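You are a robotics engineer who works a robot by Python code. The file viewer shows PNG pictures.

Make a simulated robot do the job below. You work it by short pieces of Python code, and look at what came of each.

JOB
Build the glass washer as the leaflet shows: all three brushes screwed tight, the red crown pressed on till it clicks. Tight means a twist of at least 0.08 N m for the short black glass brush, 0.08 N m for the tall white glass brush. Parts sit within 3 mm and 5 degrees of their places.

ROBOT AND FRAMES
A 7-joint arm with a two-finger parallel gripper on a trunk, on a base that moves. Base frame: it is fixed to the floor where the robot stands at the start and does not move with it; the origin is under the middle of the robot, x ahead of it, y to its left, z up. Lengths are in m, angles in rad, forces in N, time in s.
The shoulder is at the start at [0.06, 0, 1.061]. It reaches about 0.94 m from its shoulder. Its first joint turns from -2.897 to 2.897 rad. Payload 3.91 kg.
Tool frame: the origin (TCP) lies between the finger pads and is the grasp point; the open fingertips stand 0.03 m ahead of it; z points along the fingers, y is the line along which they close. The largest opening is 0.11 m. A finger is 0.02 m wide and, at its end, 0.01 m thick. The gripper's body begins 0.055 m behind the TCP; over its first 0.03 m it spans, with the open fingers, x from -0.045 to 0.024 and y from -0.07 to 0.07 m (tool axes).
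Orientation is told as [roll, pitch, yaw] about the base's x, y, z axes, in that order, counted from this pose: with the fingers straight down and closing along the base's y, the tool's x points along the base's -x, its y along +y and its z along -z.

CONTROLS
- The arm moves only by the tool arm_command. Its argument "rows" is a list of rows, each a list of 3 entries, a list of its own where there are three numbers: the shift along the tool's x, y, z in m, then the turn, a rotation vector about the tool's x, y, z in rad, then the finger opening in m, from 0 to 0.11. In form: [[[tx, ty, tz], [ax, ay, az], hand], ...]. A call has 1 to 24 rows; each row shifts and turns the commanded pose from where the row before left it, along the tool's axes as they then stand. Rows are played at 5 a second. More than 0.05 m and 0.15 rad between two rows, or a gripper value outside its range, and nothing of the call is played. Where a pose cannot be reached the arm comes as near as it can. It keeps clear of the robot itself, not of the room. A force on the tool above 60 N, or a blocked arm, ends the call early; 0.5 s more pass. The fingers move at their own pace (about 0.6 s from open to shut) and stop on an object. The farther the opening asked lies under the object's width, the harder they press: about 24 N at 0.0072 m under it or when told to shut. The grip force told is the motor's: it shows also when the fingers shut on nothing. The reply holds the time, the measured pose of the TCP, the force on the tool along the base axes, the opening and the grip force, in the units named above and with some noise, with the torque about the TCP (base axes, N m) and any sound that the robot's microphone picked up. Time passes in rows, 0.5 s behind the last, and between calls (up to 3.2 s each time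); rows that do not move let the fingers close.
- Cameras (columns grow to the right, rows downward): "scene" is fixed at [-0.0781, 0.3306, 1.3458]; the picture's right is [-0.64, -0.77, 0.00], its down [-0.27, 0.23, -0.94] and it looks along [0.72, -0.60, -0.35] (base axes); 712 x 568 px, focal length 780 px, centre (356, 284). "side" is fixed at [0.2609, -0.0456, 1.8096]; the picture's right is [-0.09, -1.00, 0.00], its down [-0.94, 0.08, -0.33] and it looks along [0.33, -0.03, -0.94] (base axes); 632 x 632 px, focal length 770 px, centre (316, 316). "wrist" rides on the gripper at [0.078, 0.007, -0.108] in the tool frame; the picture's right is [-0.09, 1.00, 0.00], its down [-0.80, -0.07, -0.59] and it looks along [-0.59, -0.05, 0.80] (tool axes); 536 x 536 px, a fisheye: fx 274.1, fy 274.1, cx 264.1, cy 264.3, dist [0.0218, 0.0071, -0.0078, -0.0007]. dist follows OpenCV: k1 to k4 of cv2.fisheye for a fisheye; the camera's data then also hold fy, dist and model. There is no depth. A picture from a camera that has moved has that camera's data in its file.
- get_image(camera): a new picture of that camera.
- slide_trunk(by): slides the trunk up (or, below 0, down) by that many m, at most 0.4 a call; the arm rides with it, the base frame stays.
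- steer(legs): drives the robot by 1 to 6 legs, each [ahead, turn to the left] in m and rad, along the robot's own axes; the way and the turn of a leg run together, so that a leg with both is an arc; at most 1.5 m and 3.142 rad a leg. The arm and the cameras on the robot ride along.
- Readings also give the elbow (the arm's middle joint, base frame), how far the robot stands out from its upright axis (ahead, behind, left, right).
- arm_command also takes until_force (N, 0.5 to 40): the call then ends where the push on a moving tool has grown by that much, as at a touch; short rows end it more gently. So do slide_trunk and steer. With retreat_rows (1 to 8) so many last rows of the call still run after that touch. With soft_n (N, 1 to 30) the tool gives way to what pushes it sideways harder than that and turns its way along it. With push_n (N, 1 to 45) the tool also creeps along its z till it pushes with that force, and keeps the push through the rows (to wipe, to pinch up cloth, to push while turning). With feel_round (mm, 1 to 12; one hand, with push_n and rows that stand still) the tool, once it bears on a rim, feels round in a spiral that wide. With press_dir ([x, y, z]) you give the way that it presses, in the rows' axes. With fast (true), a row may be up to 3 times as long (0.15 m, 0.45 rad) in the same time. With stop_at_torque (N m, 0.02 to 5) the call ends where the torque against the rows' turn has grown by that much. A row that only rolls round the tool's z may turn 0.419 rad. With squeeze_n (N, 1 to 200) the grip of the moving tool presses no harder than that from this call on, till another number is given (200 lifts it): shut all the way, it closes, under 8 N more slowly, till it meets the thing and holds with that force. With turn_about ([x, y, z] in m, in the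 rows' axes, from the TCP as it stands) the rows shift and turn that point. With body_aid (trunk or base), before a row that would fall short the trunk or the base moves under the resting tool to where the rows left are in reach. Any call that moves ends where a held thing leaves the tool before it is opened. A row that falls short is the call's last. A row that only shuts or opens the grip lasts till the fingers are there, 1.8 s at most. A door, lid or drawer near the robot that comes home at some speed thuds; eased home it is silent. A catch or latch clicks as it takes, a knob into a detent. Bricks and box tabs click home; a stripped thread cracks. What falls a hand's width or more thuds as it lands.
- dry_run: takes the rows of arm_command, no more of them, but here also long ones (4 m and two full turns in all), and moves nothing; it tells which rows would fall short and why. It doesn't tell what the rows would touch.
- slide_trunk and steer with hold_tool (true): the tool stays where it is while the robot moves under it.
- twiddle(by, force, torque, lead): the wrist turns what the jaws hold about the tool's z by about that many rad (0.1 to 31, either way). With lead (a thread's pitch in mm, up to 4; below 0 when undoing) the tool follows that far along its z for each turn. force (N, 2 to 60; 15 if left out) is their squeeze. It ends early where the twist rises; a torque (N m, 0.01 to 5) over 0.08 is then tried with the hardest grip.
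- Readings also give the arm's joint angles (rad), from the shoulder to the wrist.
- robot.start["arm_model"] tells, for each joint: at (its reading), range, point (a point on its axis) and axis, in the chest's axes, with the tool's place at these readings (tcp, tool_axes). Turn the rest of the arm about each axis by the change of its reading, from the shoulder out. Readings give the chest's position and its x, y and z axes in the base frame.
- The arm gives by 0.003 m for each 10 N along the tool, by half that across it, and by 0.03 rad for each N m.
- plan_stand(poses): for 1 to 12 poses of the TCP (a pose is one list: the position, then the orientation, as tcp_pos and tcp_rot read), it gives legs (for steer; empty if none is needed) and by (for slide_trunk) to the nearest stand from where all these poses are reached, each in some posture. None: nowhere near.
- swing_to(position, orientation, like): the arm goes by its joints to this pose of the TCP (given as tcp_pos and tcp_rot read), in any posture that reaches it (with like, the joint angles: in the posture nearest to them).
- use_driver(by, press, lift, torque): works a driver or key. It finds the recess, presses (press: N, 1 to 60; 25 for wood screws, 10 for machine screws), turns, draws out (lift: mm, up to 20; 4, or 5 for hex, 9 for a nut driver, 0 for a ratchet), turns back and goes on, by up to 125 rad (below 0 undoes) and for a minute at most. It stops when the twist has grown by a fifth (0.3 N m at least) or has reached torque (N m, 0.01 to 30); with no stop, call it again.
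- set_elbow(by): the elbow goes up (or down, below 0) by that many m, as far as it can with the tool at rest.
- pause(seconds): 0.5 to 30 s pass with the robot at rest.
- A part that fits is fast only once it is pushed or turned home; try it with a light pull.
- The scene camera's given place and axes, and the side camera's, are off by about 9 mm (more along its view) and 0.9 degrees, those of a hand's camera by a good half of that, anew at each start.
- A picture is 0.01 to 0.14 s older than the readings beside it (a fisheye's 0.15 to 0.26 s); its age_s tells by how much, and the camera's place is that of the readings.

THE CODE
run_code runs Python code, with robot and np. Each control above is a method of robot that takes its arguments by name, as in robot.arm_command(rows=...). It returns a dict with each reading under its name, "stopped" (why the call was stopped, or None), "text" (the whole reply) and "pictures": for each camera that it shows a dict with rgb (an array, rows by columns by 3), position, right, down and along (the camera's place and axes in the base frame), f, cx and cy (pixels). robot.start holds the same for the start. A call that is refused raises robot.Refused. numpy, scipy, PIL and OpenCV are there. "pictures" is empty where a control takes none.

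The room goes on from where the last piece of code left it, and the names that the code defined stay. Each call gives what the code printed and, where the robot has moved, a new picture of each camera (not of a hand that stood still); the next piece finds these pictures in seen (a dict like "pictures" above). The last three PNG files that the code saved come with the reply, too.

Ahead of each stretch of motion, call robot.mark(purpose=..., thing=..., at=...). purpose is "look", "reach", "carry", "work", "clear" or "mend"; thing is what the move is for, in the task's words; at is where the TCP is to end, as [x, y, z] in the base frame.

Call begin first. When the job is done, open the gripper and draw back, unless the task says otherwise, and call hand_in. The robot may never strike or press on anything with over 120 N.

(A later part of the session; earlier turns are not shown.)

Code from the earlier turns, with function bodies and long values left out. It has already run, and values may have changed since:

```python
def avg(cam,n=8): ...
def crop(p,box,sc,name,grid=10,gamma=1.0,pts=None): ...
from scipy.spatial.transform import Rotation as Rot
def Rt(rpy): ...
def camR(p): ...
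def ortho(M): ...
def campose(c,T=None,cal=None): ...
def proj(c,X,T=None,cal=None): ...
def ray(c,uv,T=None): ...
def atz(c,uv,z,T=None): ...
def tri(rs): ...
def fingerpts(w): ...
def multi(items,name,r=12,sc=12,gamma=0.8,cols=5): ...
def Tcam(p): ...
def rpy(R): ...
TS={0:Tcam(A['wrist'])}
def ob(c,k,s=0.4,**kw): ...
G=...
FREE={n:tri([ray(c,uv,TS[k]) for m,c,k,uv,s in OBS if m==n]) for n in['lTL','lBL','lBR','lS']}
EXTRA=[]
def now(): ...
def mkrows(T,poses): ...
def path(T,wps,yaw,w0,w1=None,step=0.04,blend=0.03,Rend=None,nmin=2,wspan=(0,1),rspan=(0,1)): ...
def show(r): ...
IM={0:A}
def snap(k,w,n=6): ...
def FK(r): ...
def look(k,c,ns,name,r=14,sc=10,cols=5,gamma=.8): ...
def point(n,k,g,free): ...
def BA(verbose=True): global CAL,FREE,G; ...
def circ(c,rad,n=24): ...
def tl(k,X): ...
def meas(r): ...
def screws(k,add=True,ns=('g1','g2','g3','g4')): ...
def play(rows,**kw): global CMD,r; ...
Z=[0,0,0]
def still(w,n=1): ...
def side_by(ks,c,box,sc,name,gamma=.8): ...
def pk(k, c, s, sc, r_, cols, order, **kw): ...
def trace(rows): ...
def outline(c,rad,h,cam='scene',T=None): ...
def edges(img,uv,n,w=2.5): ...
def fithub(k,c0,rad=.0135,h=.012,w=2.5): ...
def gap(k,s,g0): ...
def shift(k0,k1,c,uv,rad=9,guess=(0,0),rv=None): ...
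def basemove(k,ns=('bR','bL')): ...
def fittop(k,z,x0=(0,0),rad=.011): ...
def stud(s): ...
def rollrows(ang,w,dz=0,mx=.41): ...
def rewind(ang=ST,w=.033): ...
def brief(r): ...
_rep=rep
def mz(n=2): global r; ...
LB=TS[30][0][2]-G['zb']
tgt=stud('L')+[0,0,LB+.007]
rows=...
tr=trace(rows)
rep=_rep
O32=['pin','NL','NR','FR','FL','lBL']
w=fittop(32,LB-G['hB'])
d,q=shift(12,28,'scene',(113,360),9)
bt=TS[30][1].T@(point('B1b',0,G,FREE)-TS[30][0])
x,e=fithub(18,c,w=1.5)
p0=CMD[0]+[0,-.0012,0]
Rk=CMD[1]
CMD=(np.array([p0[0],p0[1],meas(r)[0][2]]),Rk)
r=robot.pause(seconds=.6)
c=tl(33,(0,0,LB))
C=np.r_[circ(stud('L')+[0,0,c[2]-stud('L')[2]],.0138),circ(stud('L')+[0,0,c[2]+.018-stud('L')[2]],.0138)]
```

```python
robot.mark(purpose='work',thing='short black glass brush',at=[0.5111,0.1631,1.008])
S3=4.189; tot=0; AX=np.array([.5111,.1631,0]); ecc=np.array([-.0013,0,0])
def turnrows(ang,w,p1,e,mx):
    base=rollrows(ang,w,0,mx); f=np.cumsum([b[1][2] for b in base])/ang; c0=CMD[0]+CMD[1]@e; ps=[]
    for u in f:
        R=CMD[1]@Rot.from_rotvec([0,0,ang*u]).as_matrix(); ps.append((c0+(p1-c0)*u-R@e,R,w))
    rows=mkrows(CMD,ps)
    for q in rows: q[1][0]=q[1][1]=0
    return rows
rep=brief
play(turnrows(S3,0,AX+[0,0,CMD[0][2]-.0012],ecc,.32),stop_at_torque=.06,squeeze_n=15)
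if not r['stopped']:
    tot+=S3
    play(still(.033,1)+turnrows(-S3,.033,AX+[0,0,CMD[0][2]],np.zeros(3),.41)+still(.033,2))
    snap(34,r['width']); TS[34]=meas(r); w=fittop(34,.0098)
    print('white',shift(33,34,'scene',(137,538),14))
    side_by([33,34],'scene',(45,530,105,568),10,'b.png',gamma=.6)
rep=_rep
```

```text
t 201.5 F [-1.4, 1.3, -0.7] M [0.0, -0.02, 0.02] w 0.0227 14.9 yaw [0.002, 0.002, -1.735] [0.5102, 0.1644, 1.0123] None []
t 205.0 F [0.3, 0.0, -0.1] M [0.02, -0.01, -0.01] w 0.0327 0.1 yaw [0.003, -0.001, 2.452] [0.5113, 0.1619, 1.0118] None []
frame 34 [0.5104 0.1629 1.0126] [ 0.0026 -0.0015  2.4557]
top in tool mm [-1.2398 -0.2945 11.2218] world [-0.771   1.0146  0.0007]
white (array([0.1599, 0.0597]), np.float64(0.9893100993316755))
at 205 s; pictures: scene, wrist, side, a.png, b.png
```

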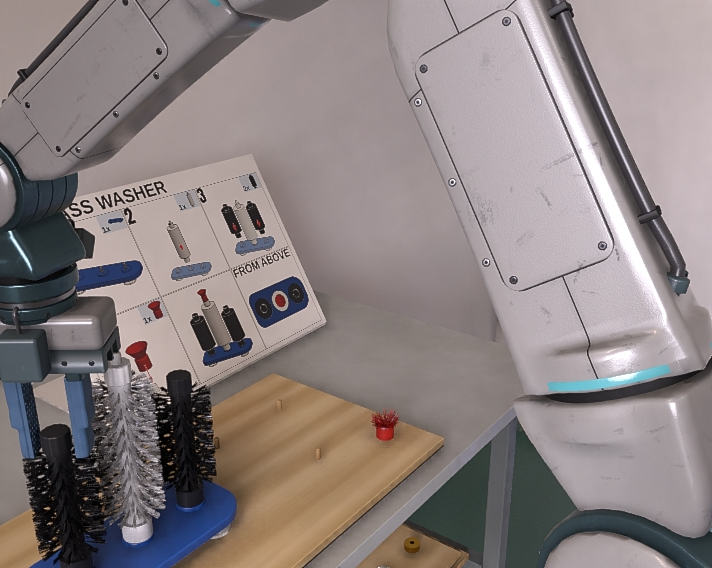

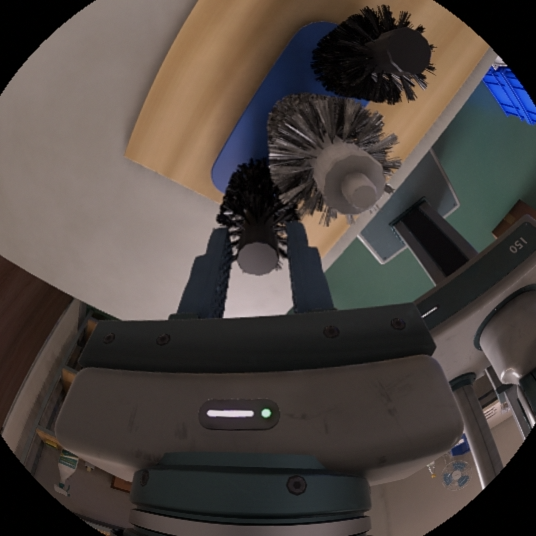

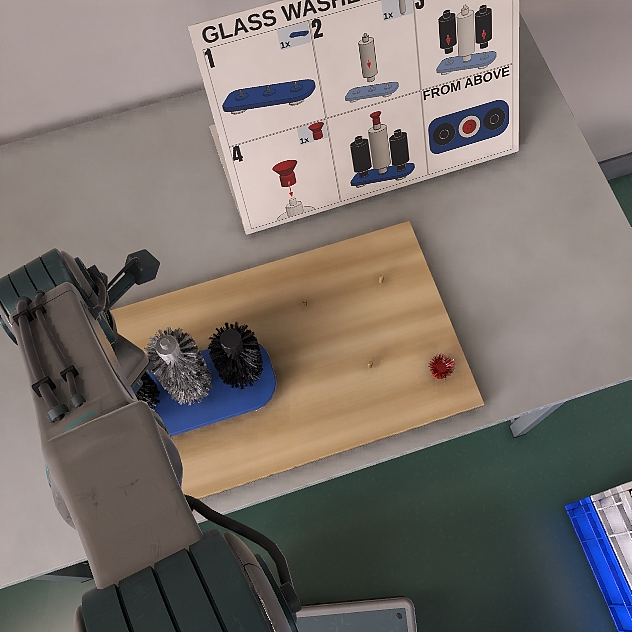

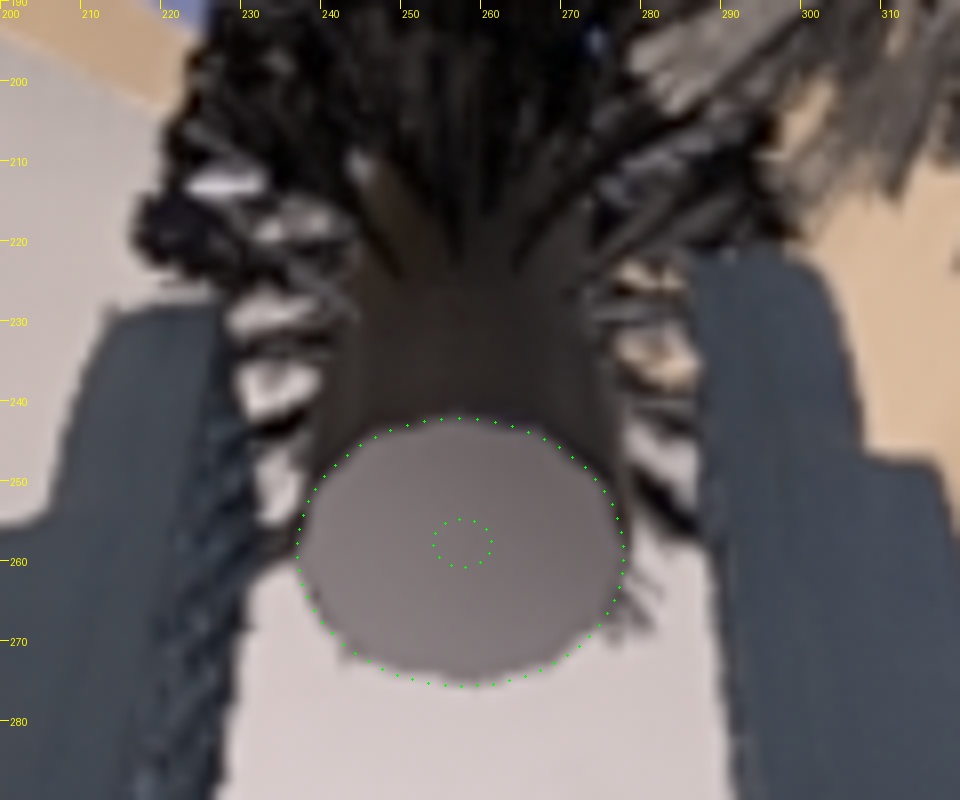

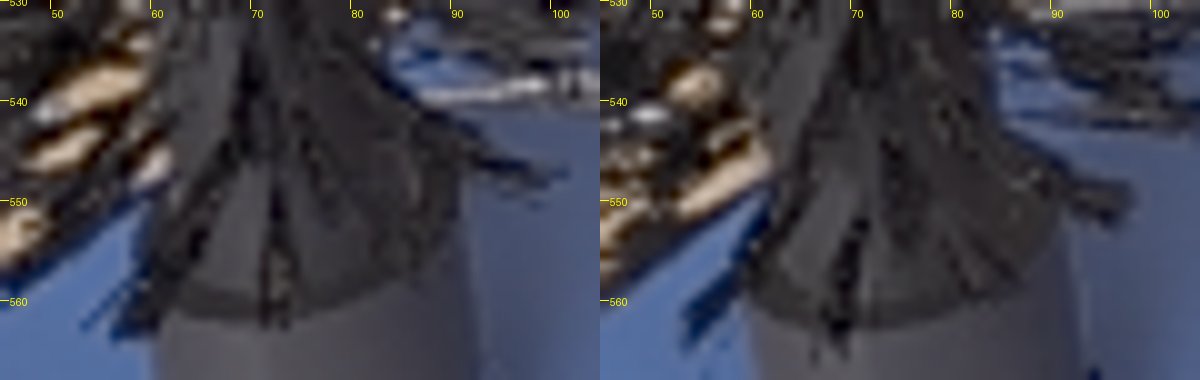

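```python
rep=brief
play(mkrows(CMD,[(CMD[0]+[-.0005,.0007,0],CMD[1],.033)])+still(0,1),squeeze_n=15)
for i in range(7):
    if i>0 and not rewind(S3): break
    play(rollrows(S3,0,.00062,mx=.32 if tot<20 else .2),stop_at_torque=.06)
    if r['stopped']: break
    tot+=S3
    if np.linalg.norm(r['contact_force'])>7: break
rep=_rep; rep(r)
print(tot,tot+2.45-r['tcp_rot'][2])
snap(35,r['width']); TS[35]=meas(r)
print('white',shift(33,35,'scene',(137,538),14))
side_by([33,35],'scene',(45,530,105,568),10,'b.png',gamma=.6)
```

```text
t 206.3 F [-1.6, 0.1, -0.6] M [0.02, -0.01, -0.03] w 0.0228 13.6 yaw [0.003, -0.003, 2.45] [0.5102, 0.164, 1.011] None []
t 209.8 F [-0.8, 2.6, -1.6] M [0.05, -0.06, 0.01] w 0.0228 13.7 yaw [0.001, 0.002, -1.736] [0.51, 0.1632, 1.0108] None []
t 214.3 F [0.3, -0.2, 0.1] M [0.02, -0.02, -0.01] w 0.0233 13.1 yaw [0.001, -0.002, 2.451] [0.5102, 0.1642, 1.0128] None []
t 217.7 F [0.8, 0.3, 0.3] M [0.0, 0.03, 0.01] w 0.0233 13.8 yaw [0.0, 0.002, -1.738] [0.5111, 0.1636, 1.0124] None []
t 221.7 F [1.3, 2.0, 0.6] M [-0.01, -0.06, 0.0] w 0.0233 13.2 yaw [0.002, -0.004, 2.457] [0.5111, 0.1637, 1.0121] None []
t 225.5 F [-1.9, -0.8, -0.6] M [0.0, -0.03, -0.06] w 0.0232 13.3 yaw [0.001, 0.002, -1.735] [0.5098, 0.1633, 1.0108] None []
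t 230.1 F [-0.2, -0.6, 2.7] M [-0.01, 0.03, 0.03] w 0.0232 13.4 yaw [0.005, -0.001, 2.456] [0.51, 0.1629, 1.0126] None []
t 233.5 F [1.9, 2.1, 0.9] M [-0.02, 0.02, -0.02] w 0.0232 13.2 yaw [0.004, 0.002, -1.738] [0.5112, 0.1638, 1.0123] None []
t 237.5 F [-1.6, 0.9, 0.1] M [0.07, 0.02, 0.02] w 0.0231 13.1 yaw [0.0, -0.004, 2.454] [0.5103, 0.1637, 1.0117] None []
t 242.5 F [0.2, -0.8, -0.1] M [0.02, 0.02, -0.09] w 0.0231 14.2 yaw [-0.002, -0.002, -1.503] [0.5102, 0.1633, 1.0112] stopped in row 23: the torque grew by the amount asked; the commanded pose is now the measured one []
t: 242.5 | tcp_pos: [0.5102, 0.1633, 1.0112] | tcp_rot: [-0.002, -0.002, -1.503] | contact_force: [0.2, -0.8, -0.1] | moment: [0.02, 0.02, -0.09] | width: 0.0231 | gripper_force: 14.2 | joint angles: [-0.705, 0.419, -0.449, 1.838, 0.218, 0.935, 1.663] | joints allow a turn about the tool's z of: [2.094, -5.76] | stopped in row 23: the torque grew by the amount asked; the commanded pose is now the measured one
   stopped stopped in row 23: the torque grew by the amount asked; the commanded pose is now the measured one CMD [0.5106 0.1638 1.0082] [ 0.     0.    -1.739] meas [0.51  0.163 1.011] [-0.0016 -0.0027 -1.5026] FK [0.51   0.1634 1.0098]
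20.945 24.898
frame 35 [0.5099 0.1627 1.0108] [-0.0019 -0.0032 -1.501 ]
white (array([0.0968, 0.2719]), np.float64(0.984713627847309))
at 242 s; pictures: scene, wrist, side, b.png
```

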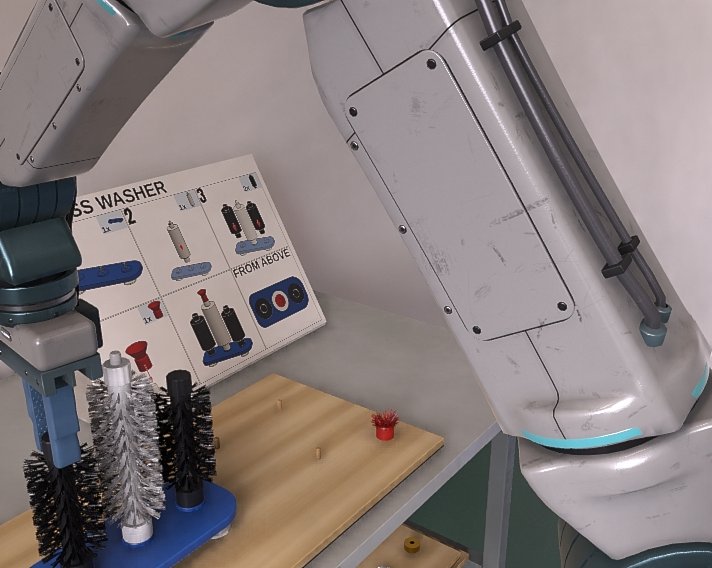

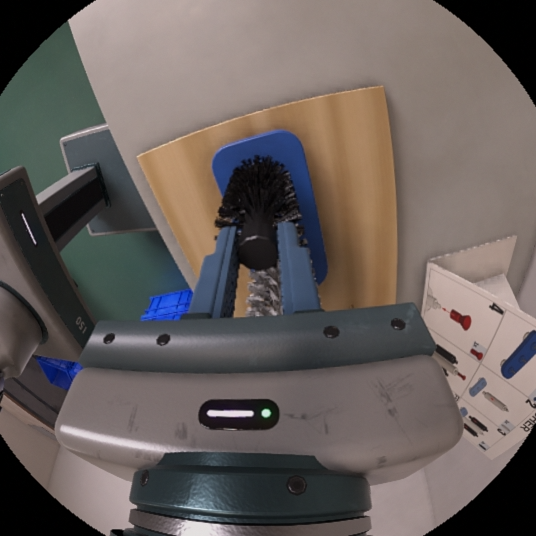

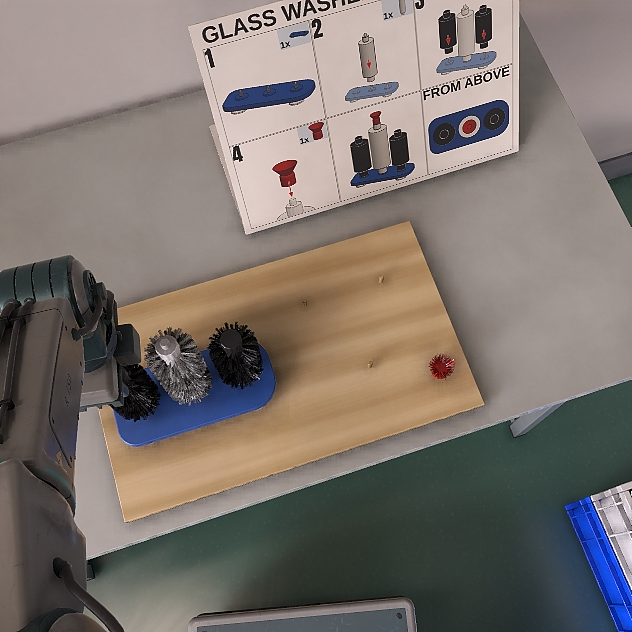

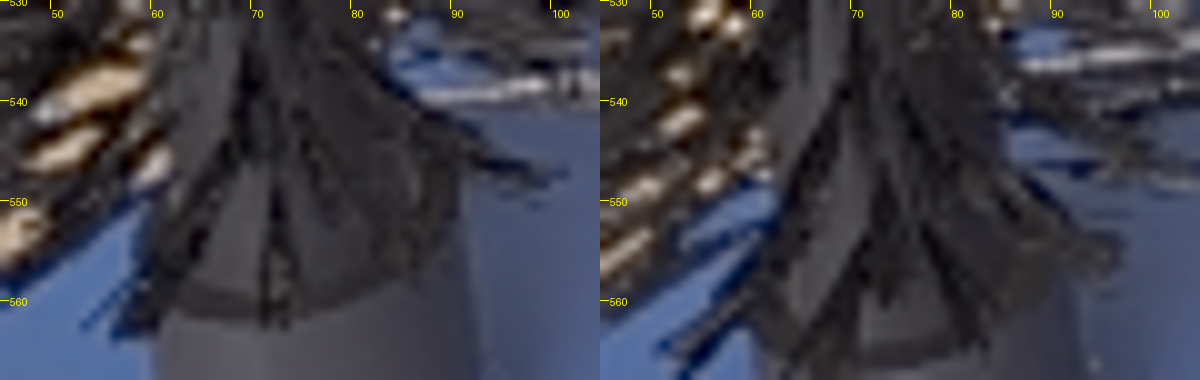

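```python
CMD=meas(r); rep=brief
play([[Z,[0,0,a],0] for a in(.02,.04,.04)],squeeze_n=200,stop_at_torque=.28)
if not r['stopped']:
    play([[Z,[0,0,.02],0]]*20,stop_at_torque=.07)
    if r['stopped']: CMD=meas(r)
m=mz(2)
rep=_rep
snap(36,r['width']); TS[36]=meas(r)
print('white',shift(35,36,'scene',(137,538),14))
```

```text
t 243.3 F [-2.6, 0.0, 0.0] M [-0.02, -0.01, 0.11] w 0.0228 23.5 yaw [-0.002, -0.002, -1.598] [0.5104, 0.1632, 1.0112] None []
t 245.6 F [0.2, -0.8, 0.3] M [0.01, -0.02, -0.09] w 0.0228 23.3 yaw [-0.001, -0.001, -1.771] [0.5102, 0.1632, 1.0111] stopped in row 10: the torque grew by the amount asked; the commanded pose is now the measured one []
  Mz [-0.09, -0.12, -0.1] -0.10333333333333333
frame 36 [0.5103 0.1617 1.0109] [-0.0008 -0.003  -1.7677]
white (array([ 0.0324, -0.014 ]), np.float64(0.9955164934640359))
at 247 s; pictures: scene, wrist, side
```

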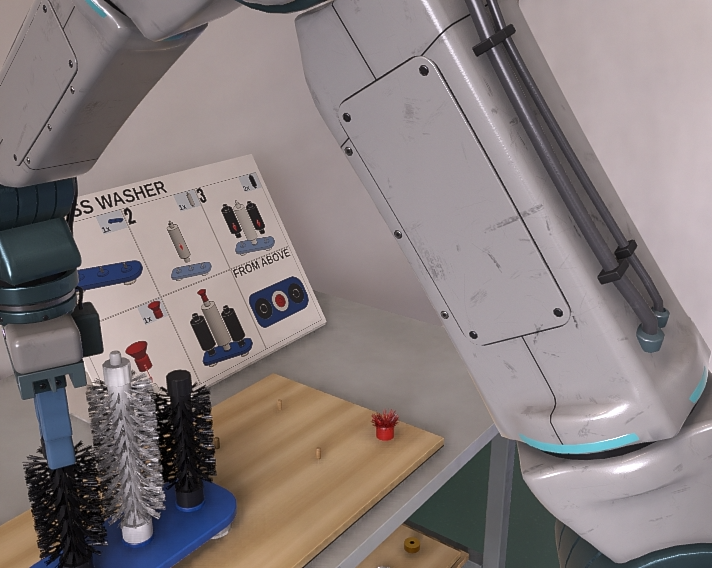

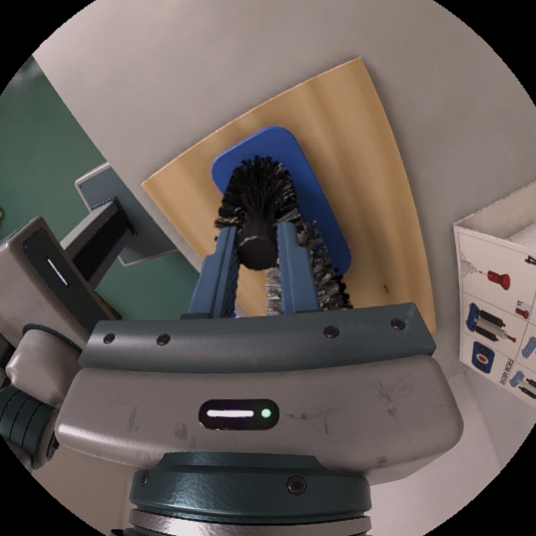

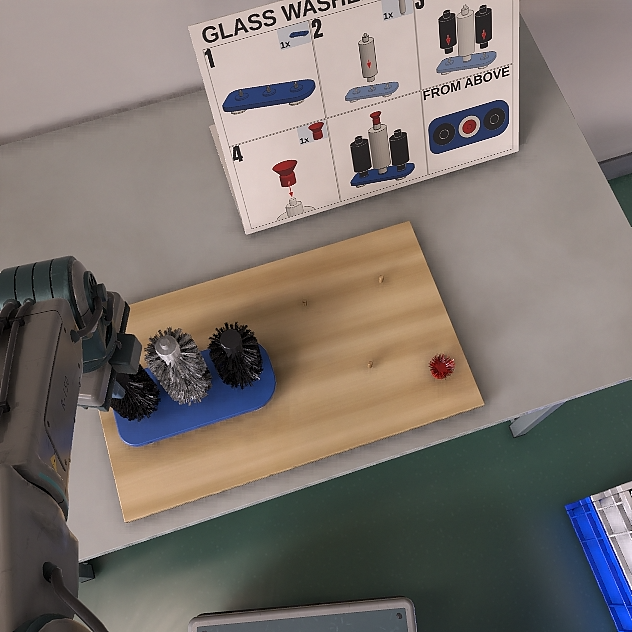

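```python
rep=brief
play([[Z,[0,0,a],0] for a in(.015,.015,.015)])
m=mz(2)
rep=_rep
snap(37,r['width']); TS[37]=meas(r)
print('white',shift(35,37,'scene',(137,538),14))
d,q=shift(32,37,'side',(165,343),9); print(d,q,atz('side',proj('side',FREE['pin2'])+d,FREE['pin2'][2]))
print(shift(28,37,'scene',(115,359),9))
```

```text
t 247.9 F [-0.2, 0.3, -0.1] M [-0.03, 0.0, 0.31] w 0.0228 23.2 yaw [0.002, -0.001, -1.8] [0.5102, 0.1633, 1.0112] None []
  Mz [0.31, 0.33, 0.28] 0.3066666666666667
frame 37 [0.5089 0.1639 1.0116] [ 0.0001 -0.0026 -1.7996]
white (array([ 0.0268, -0.0105]), np.float64(0.994349378235638))
[0.211  1.1655] 0.7178708345830381 [0.5242 0.0987 1.048 ]
(array([0.1884, 0.5651]), np.float64(0.735743508927954))
at 249 s; pictures: scene, wrist, side
```

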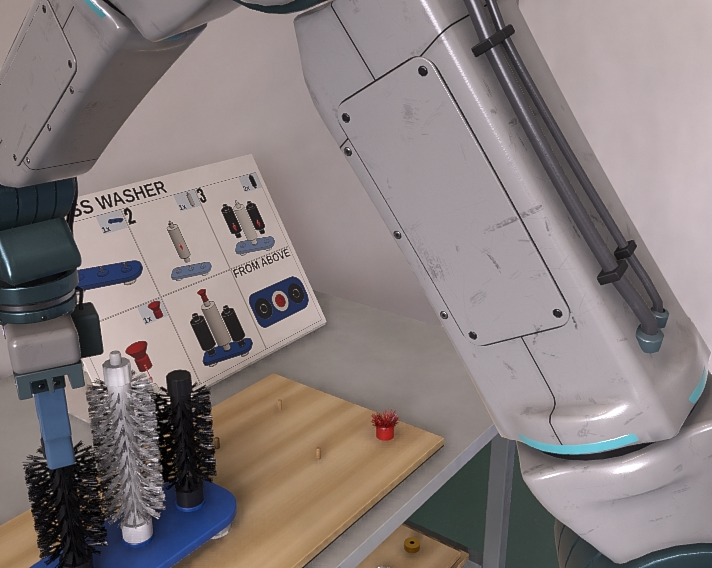

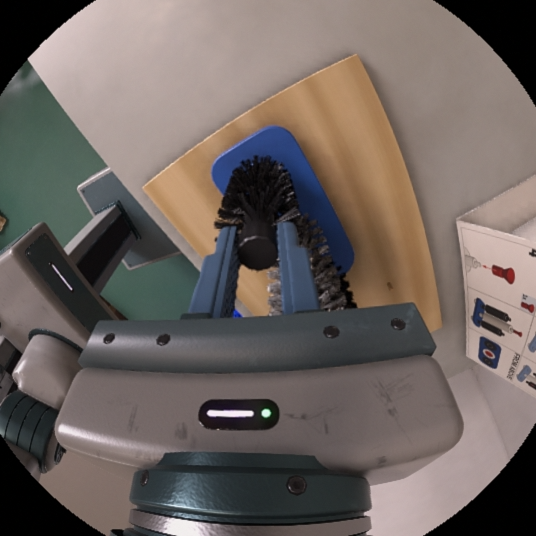

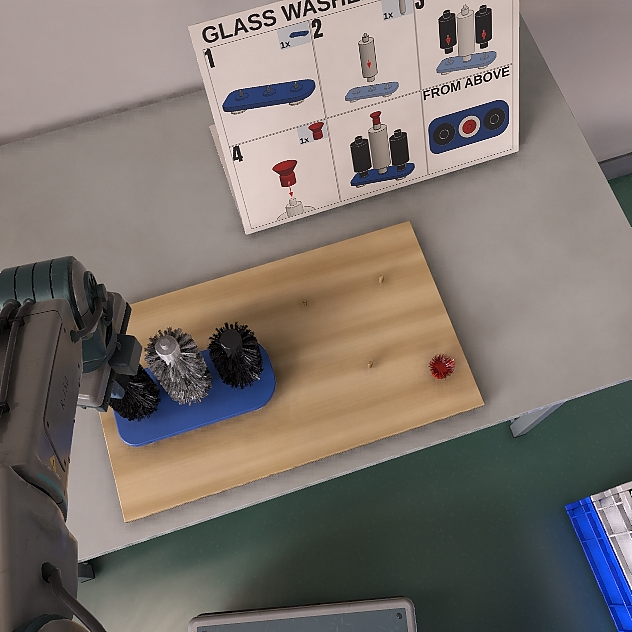

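```python
robot.mark(purpose='clear',thing='short black glass brush',at=[0.5102,0.1633,1.06])
CMD=(np.array([.5100,.1632,1.0111]),Rt([-.0005,-.002,-1.815])); rep=brief
play(still(.04,1))
tgt=np.array([.5250,.0988,1.0485])
robot.mark(purpose='reach',thing='tall white glass brush',at=[float(x) for x in tgt])
rows=path(CMD,[(CMD[0][0],CMD[0][1],1.072),(tgt[0],tgt[1],1.068),tgt],-1.70,.04,.04,step=.018,blend=.03)
print(trace(rows))
play(rows+still(.04,2))
snap(38,r['width']); TS[38]=meas(r); w=fittop(38,TS[38][0][2]-1.038)
side_by([37,38],'scene',(20,330,230,568),3,'b.png')
```

```text
t 250.2 F [-0.2, -0.4, -0.2] M [0.0, 0.0, 0.0] w 0.0397 0.0 yaw [-0.002, -0.003, -1.81] [0.5101, 0.163, 1.0117] None []
[[0.51   0.1632 1.0145]
 [0.51   0.1632 1.0248]
 [0.51   0.1632 1.041 ]
 [0.5107 0.1603 1.0576]
 [0.5135 0.1483 1.0686]
 [0.5173 0.1319 1.0701]
 [0.5211 0.1154 1.0682]
 [0.5244 0.1014 1.0614]
 [0.525  0.0988 1.0519]
 [0.525  0.0988 1.0485]]
t 252.7 F [0.0, 0.3, 0.0] M [0.0, -0.02, -0.03] w 0.0397 0.1 yaw [-0.001, 0.002, -1.696] [0.526, 0.0982, 1.0469] None []
frame 38 [0.5257 0.0976 1.0469] [-0.0005  0.0014 -1.6934]
top in tool mm [ 0.4616 -0.7654 11.266 ] world [-0.7024  0.5528  0.0013]
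at 253 s; pictures: scene, wrist, side, a.png, b.png
```

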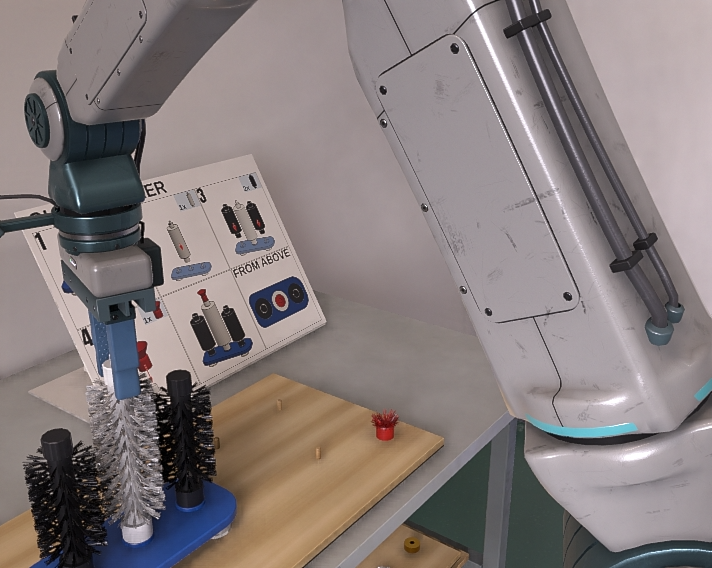

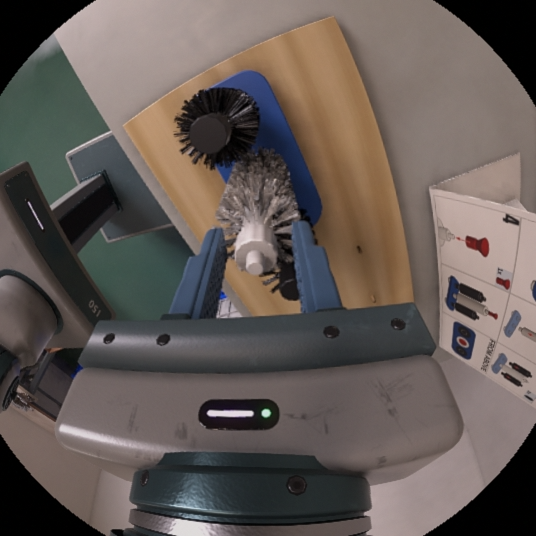

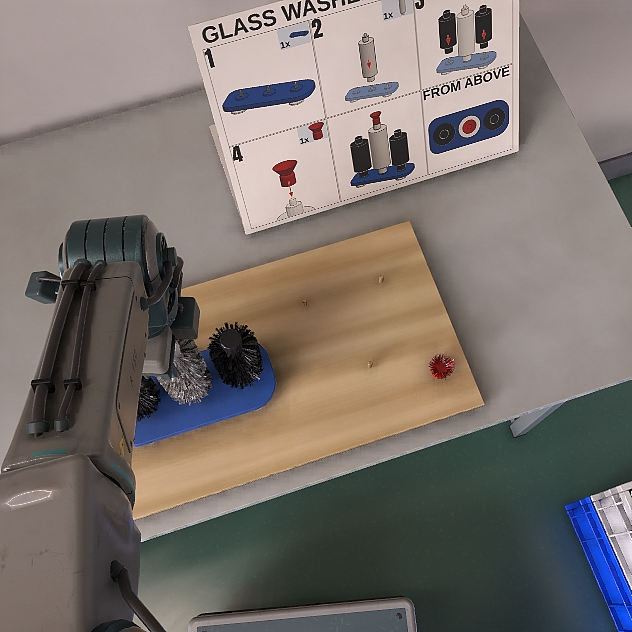

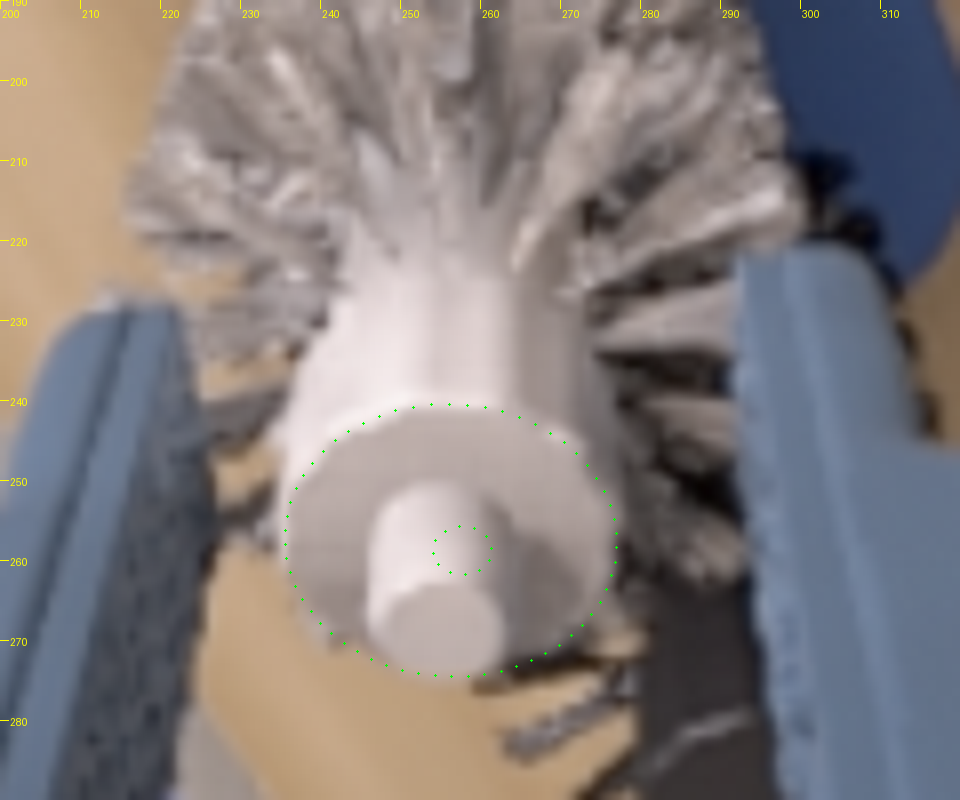

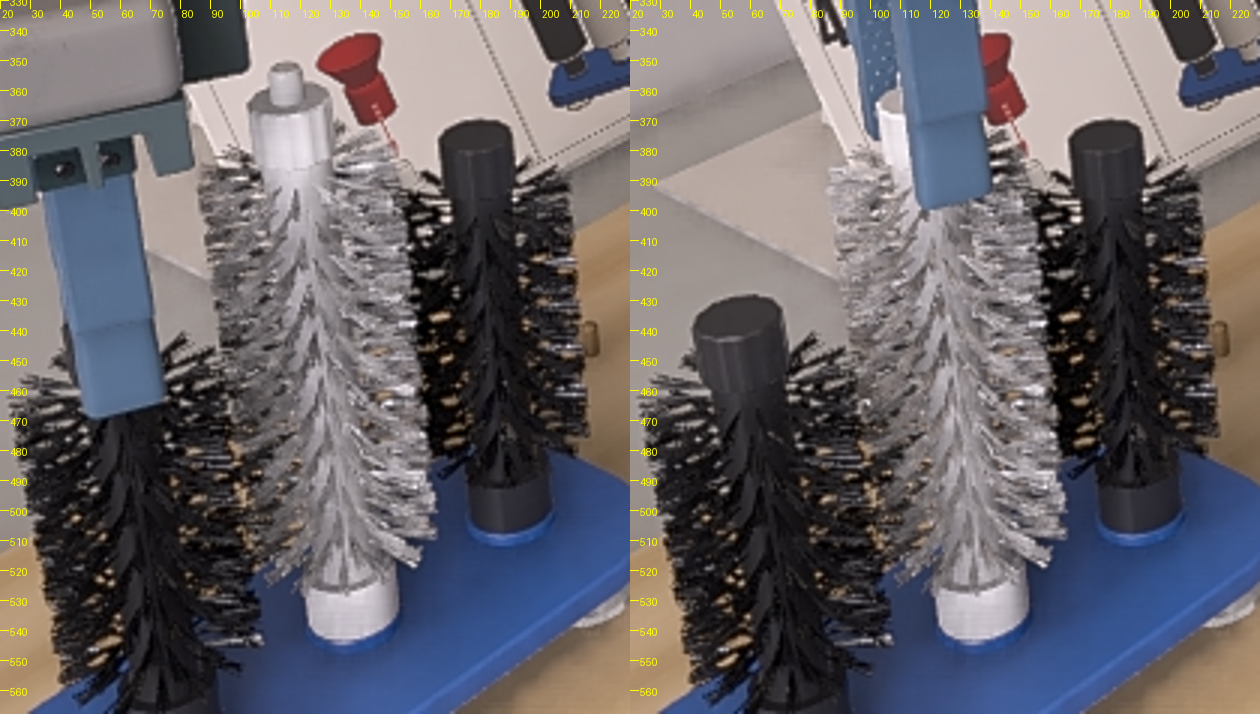

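```python
robot.mark(purpose='work',thing='tall white glass brush',at=[float(x) for x in tgt])
play(mkrows(CMD,[(CMD[0]+[-.0007,.0005,0],CMD[1],.032)])+still(0,2),squeeze_n=19)
for i in range(6):
    play([[Z,[0,0,.03],0]]*3)
    if r['moment'][2]>.17 or r['stopped']: break
m=mz(2)
snap(39,r['width']); TS[39]=meas(r)
print('R hub',shift(38,39,'scene',(190,503),14))
```

```text
t 254.1 F [-0.5, -0.2, 1.3] M [0.0, 0.0, 0.01] w 0.0231 17.0 yaw [0.002, 0.001, -1.694] [0.5256, 0.1001, 1.0484] None []
t 255.0 F [2.6, 0.2, -0.5] M [0.02, -0.05, 0.26] w 0.0231 16.7 yaw [-0.001, 0.002, -1.778] [0.5254, 0.0999, 1.0485] None []
  Mz [0.26, 0.21, 0.21] 0.22666666666666666
frame 39 [0.5228 0.0998 1.0471] [ 0.0013  0.0007 -1.7791]
R hub (array([0.0454, 0.028 ]), np.float64(0.9841191870628608))
at 256 s; pictures: scene, wrist, side
```

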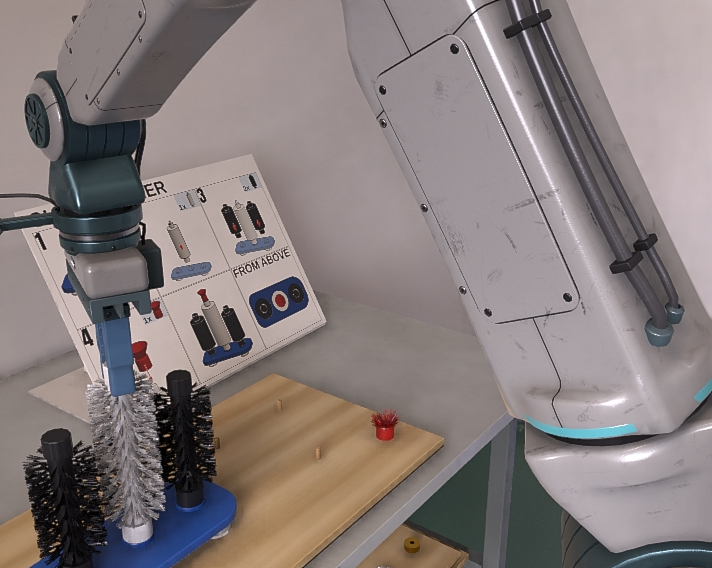

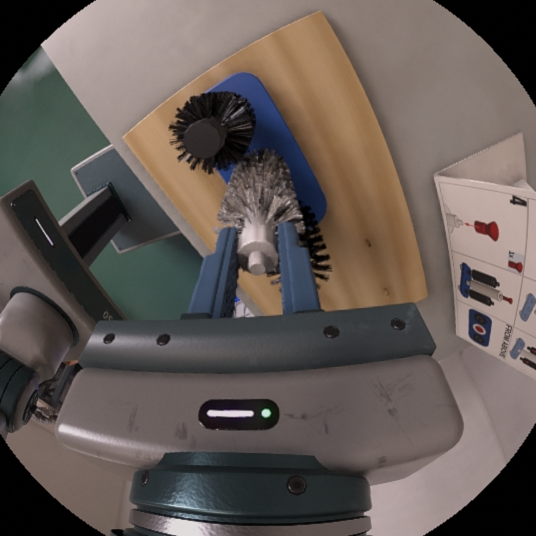

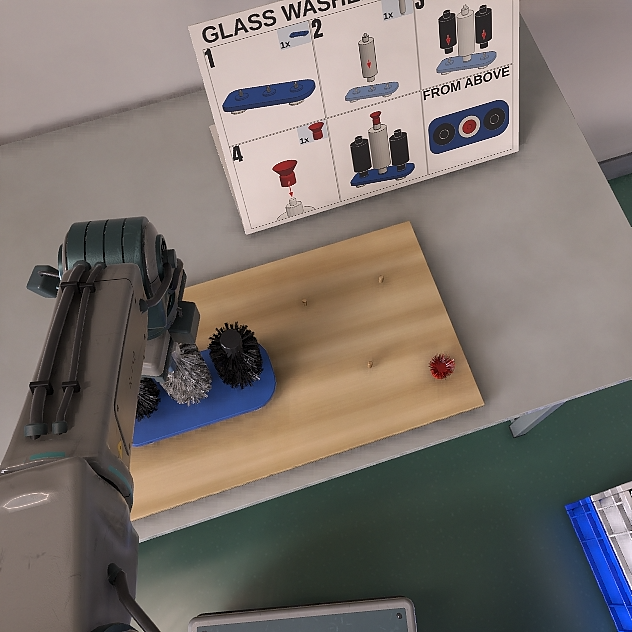

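```python
PINC=CMD[0].copy()
robot.mark(purpose='clear',thing='tall white glass brush',at=[0.5245,0.099,1.085])
play(still(.046,1),squeeze_n=200)
tgt=np.array([G['Cx'],G['Cy'],.912])
robot.mark(purpose='reach',thing='red crown',at=[float(G['Cx']),float(G['Cy']),0.863])
rows=path(CMD,[(CMD[0][0],CMD[0][1],1.105),(tgt[0],tgt[1],1.01),tgt],-.6,.046,.046,step=.034,blend=.055,rspan=(.15,.95))
tr=trace(rows); print(len(rows),tr[:8]); d=robot.dry_run(rows=rows)['text']; print(d); assert d.startswith('every')
play(rows); rep=_rep
r=robot.pause(seconds=.5); rep(r)
snap(40,r['width']); TS[40]=meas(r)
O40=['Ct','NR','FR','FL','lBL','lBR','NL']
look(40,'wrist',O40,'b.png',r=25,sc=7,cols=4)
cb=point('Cb',0,G,FREE)
crop(IM[40]['wrist'],(200,160,320,270),9,'a.png',gamma=.7,pts=proj('wrist',np.r_[circ(cb,.011),circ(cb+[0,0,G['hC']],.007)],TS[40]))
crop(IM[40]['side'],(90,300,290,460),6,'c.png',gamma=.7)
```

```text
t 256.9 F [-0.4, -0.8, -0.2] M [0.01, -0.01, -0.02] w 0.0463 0.0 yaw [0.0, 0.002, -1.787] [0.5243, 0.0993, 1.0487] None []
18 [[ 0.5243  0.0993  1.0523]
 [ 0.5243  0.0993  1.0635]
 [ 0.5243  0.096   1.0816]
 [ 0.5245  0.0744  1.0937]
 [ 0.5248  0.0425  1.0882]
 [ 0.525   0.0104  1.0787]
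 [ 0.5253 -0.0216  1.0692]
 [ 0.5256 -0.0537  1.0597]]
every row is in reach
t 260.9 F [-0.6, 0.2, -0.3] M [-0.03, -0.01, -0.01] w 0.0463 0.1 yaw [0.002, 0.0, -0.6] [0.5277, -0.2203, 0.9101] None []
t: 261.4 | tcp_pos: [0.5277, -0.2203, 0.9103] | tcp_rot: [0.002, 0.0, -0.6] | contact_force: [0.6, 0.3, -0.1] | mean force: [-0.29, -0.13, -0.23] | moment: [0.0, 0.0, -0.01] | width: 0.0463 | gripper_force: 0.1 | joint angles: [0.183, 0.651, -0.347, 1.777, 0.305, 0.768, -0.089]
   stopped None CMD [ 0.527  -0.2217  0.912 ] [ 0.   0.  -0.6] meas [ 0.5276 -0.2208  0.9102] [ 0.0026  0.0005 -0.5978] FK [ 0.5265 -0.22    0.9097]
frame 40 [ 0.5275 -0.2213  0.9101] [ 0.0034 -0.0004 -0.596 ]
Ct [257.8 216.3] box 233 191
NR [167.8 202.5] box 143 177
FR [385.8 337.5] box 361 312
FL [609.6  89.9] box 585 65
lBL [535.8 235.2] box 511 210
lBR [309.7 405.7] box 285 381
NL [476.8 -90.6] box 452 -116
at 261 s; pictures: scene, wrist, side, b.png, a.png, c.png
```

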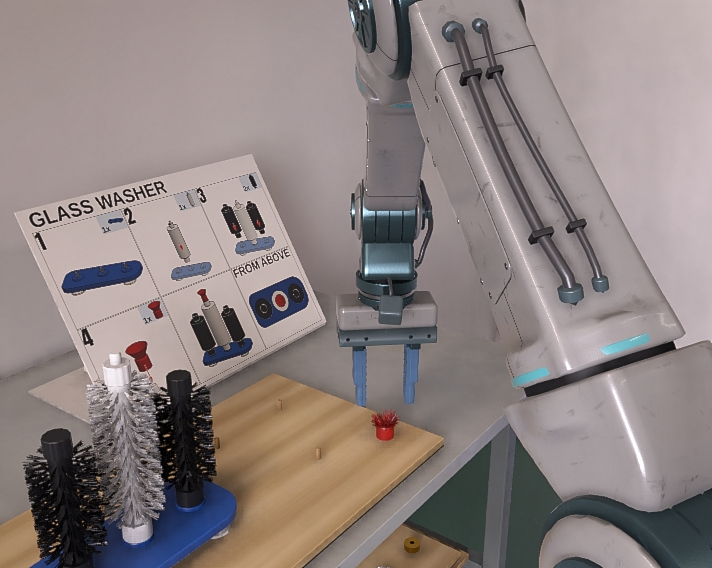

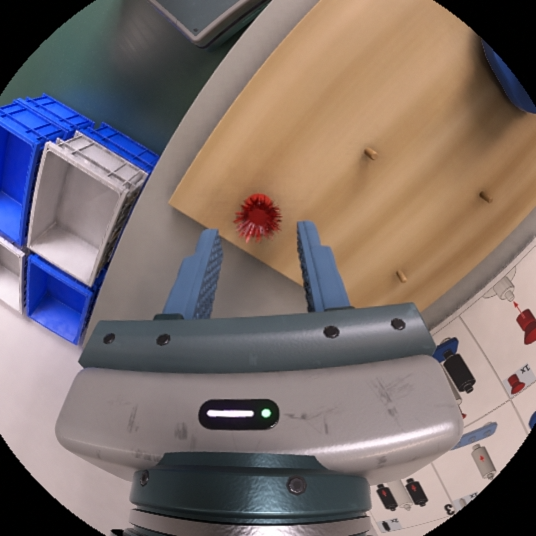

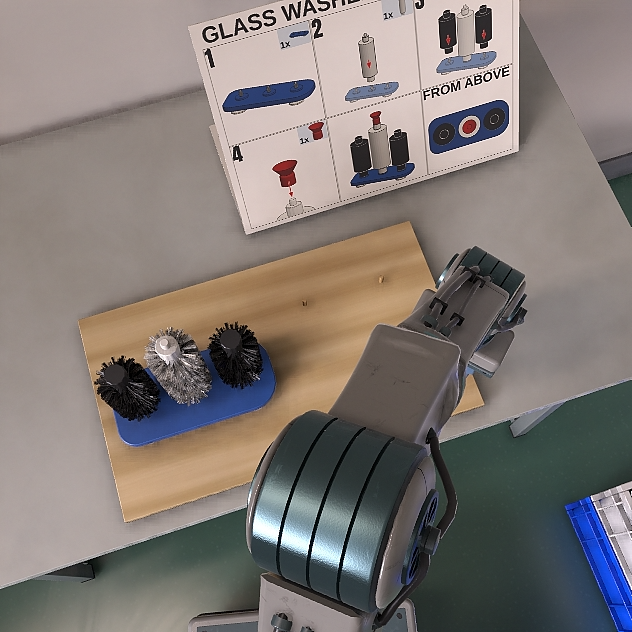

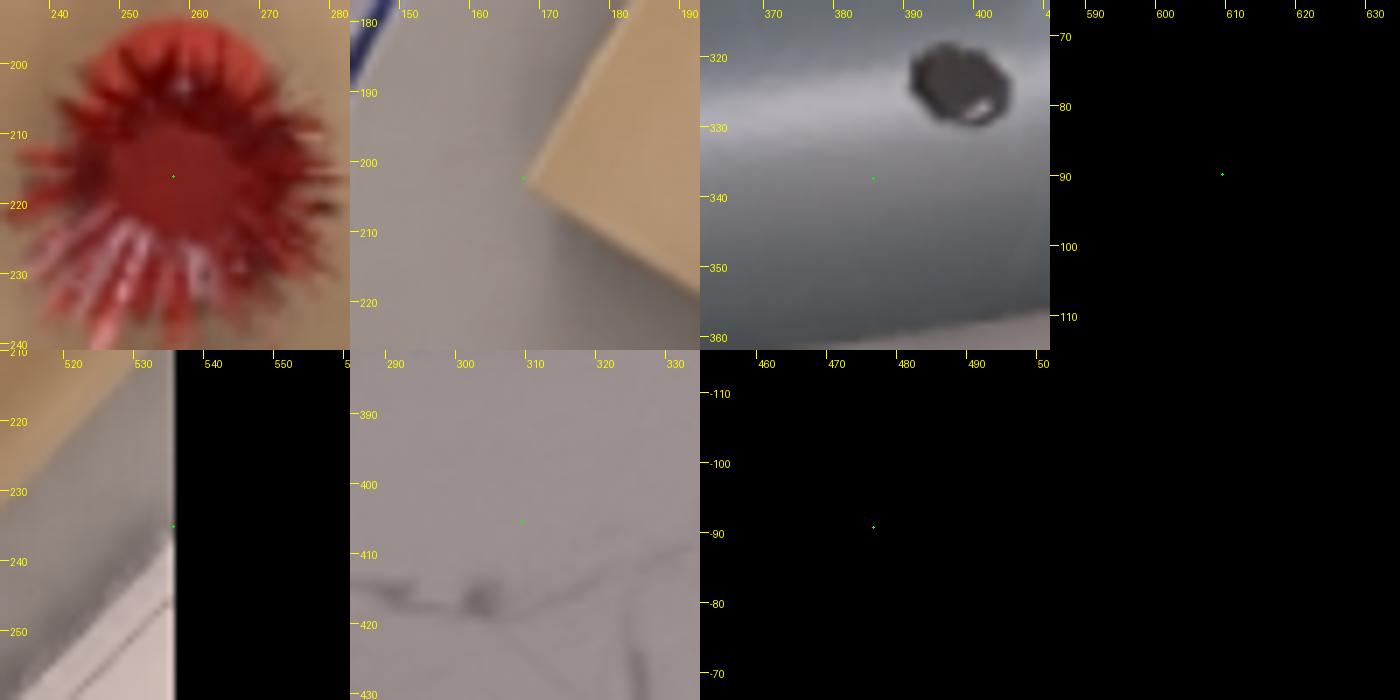

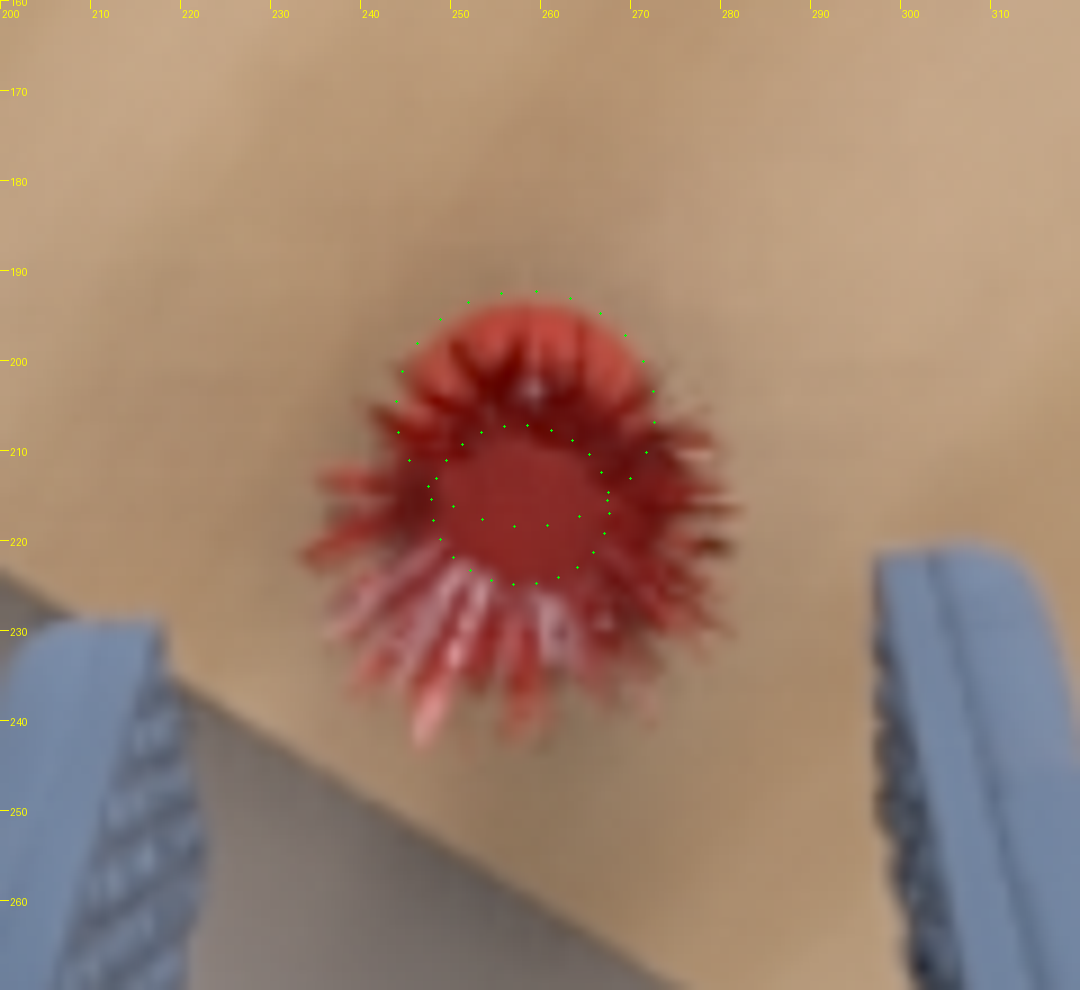

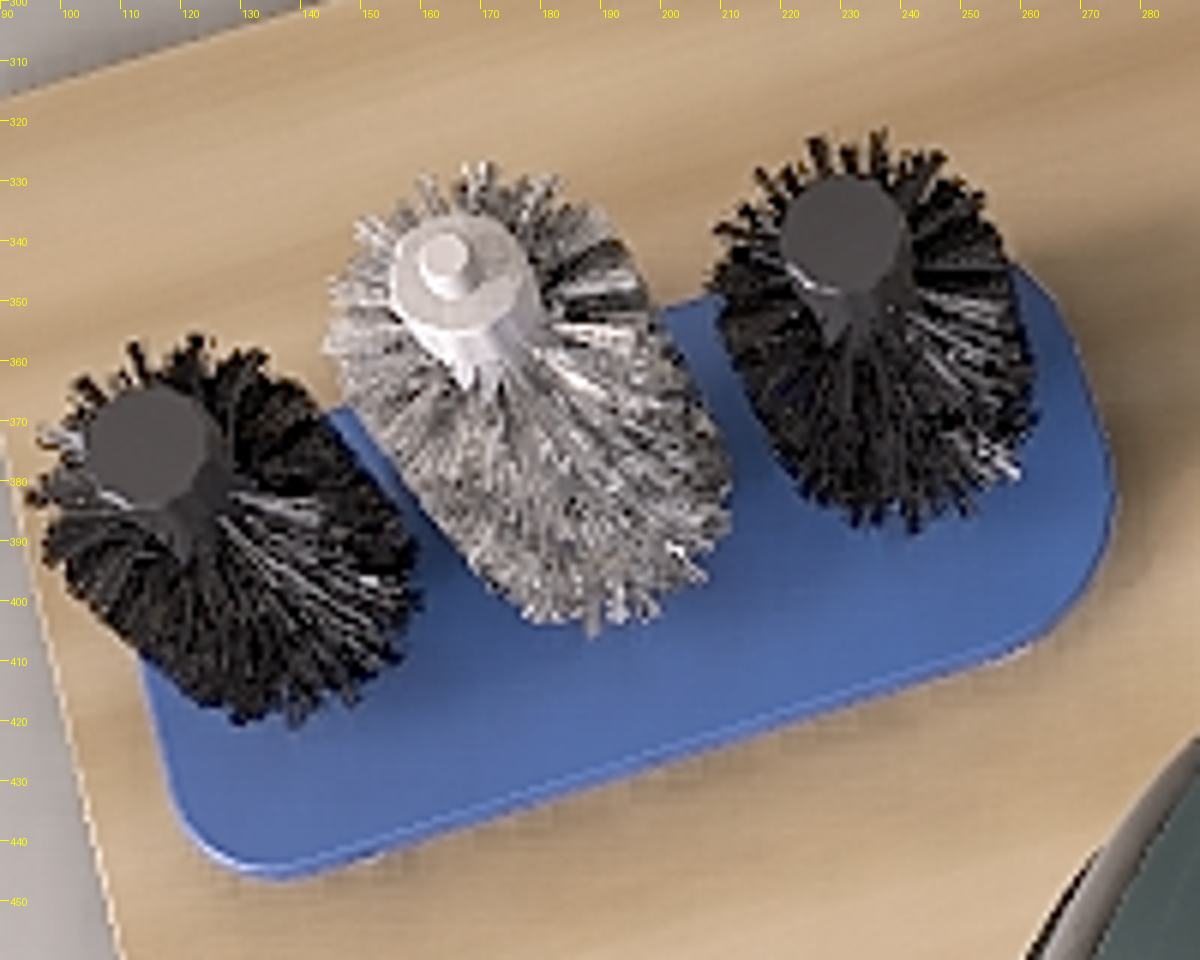

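```python
CMD=(np.array([.5275,-.2208,.9105]),Rt([.001,0,-.6]))
tgt=np.array([.5276,-.2221,.8637])
play(path(CMD,[tgt],-.6,.046,.046,step=.014)+still(.046,2),until_force=5)
snap(41,r['width']); TS[41]=meas(r)
zc=TS[41][0][2]-G['zb']
crop(IM[41]['wrist'],(200,180,320,290),9,'a.png',gamma=.7,pts=proj('wrist',tl(41,np.r_[circ((0,0,zc),.011),circ((0,0,zc-G['hC']),.007)]),TS[41]))
crop(IM[41]['scene'],(345,385,425,450),12,'b.png',gamma=.7)
```

```text
t: 263.9 | tcp_pos: [0.5286, -0.2218, 0.8651] | tcp_rot: [0.002, 0.0, -0.6] | contact_force: [-0.4, -0.8, -0.3] | mean force: [0.24, 0.07, -0.49] | moment: [-0.03, -0.04, 0.01] | width: 0.0463 | gripper_force: 0.1 | joint angles: [0.213, 0.733, -0.311, 1.782, 0.337, 0.679, -0.115] | joints allow a turn about the tool's z of: [3.665, -4.014]
   stopped None CMD [ 0.5276 -0.2221  0.8637] [ 0.   0.  -0.6] meas [ 0.5285 -0.2219  0.8644] [ 0.0021 -0.0005 -0.599 ] FK [ 0.5274 -0.222   0.8644]
frame 41 [ 0.5285 -0.2221  0.8636] [ 0.0014 -0.0018 -0.5983]
at 264 s; pictures: scene, wrist, side, a.png, b.png
```

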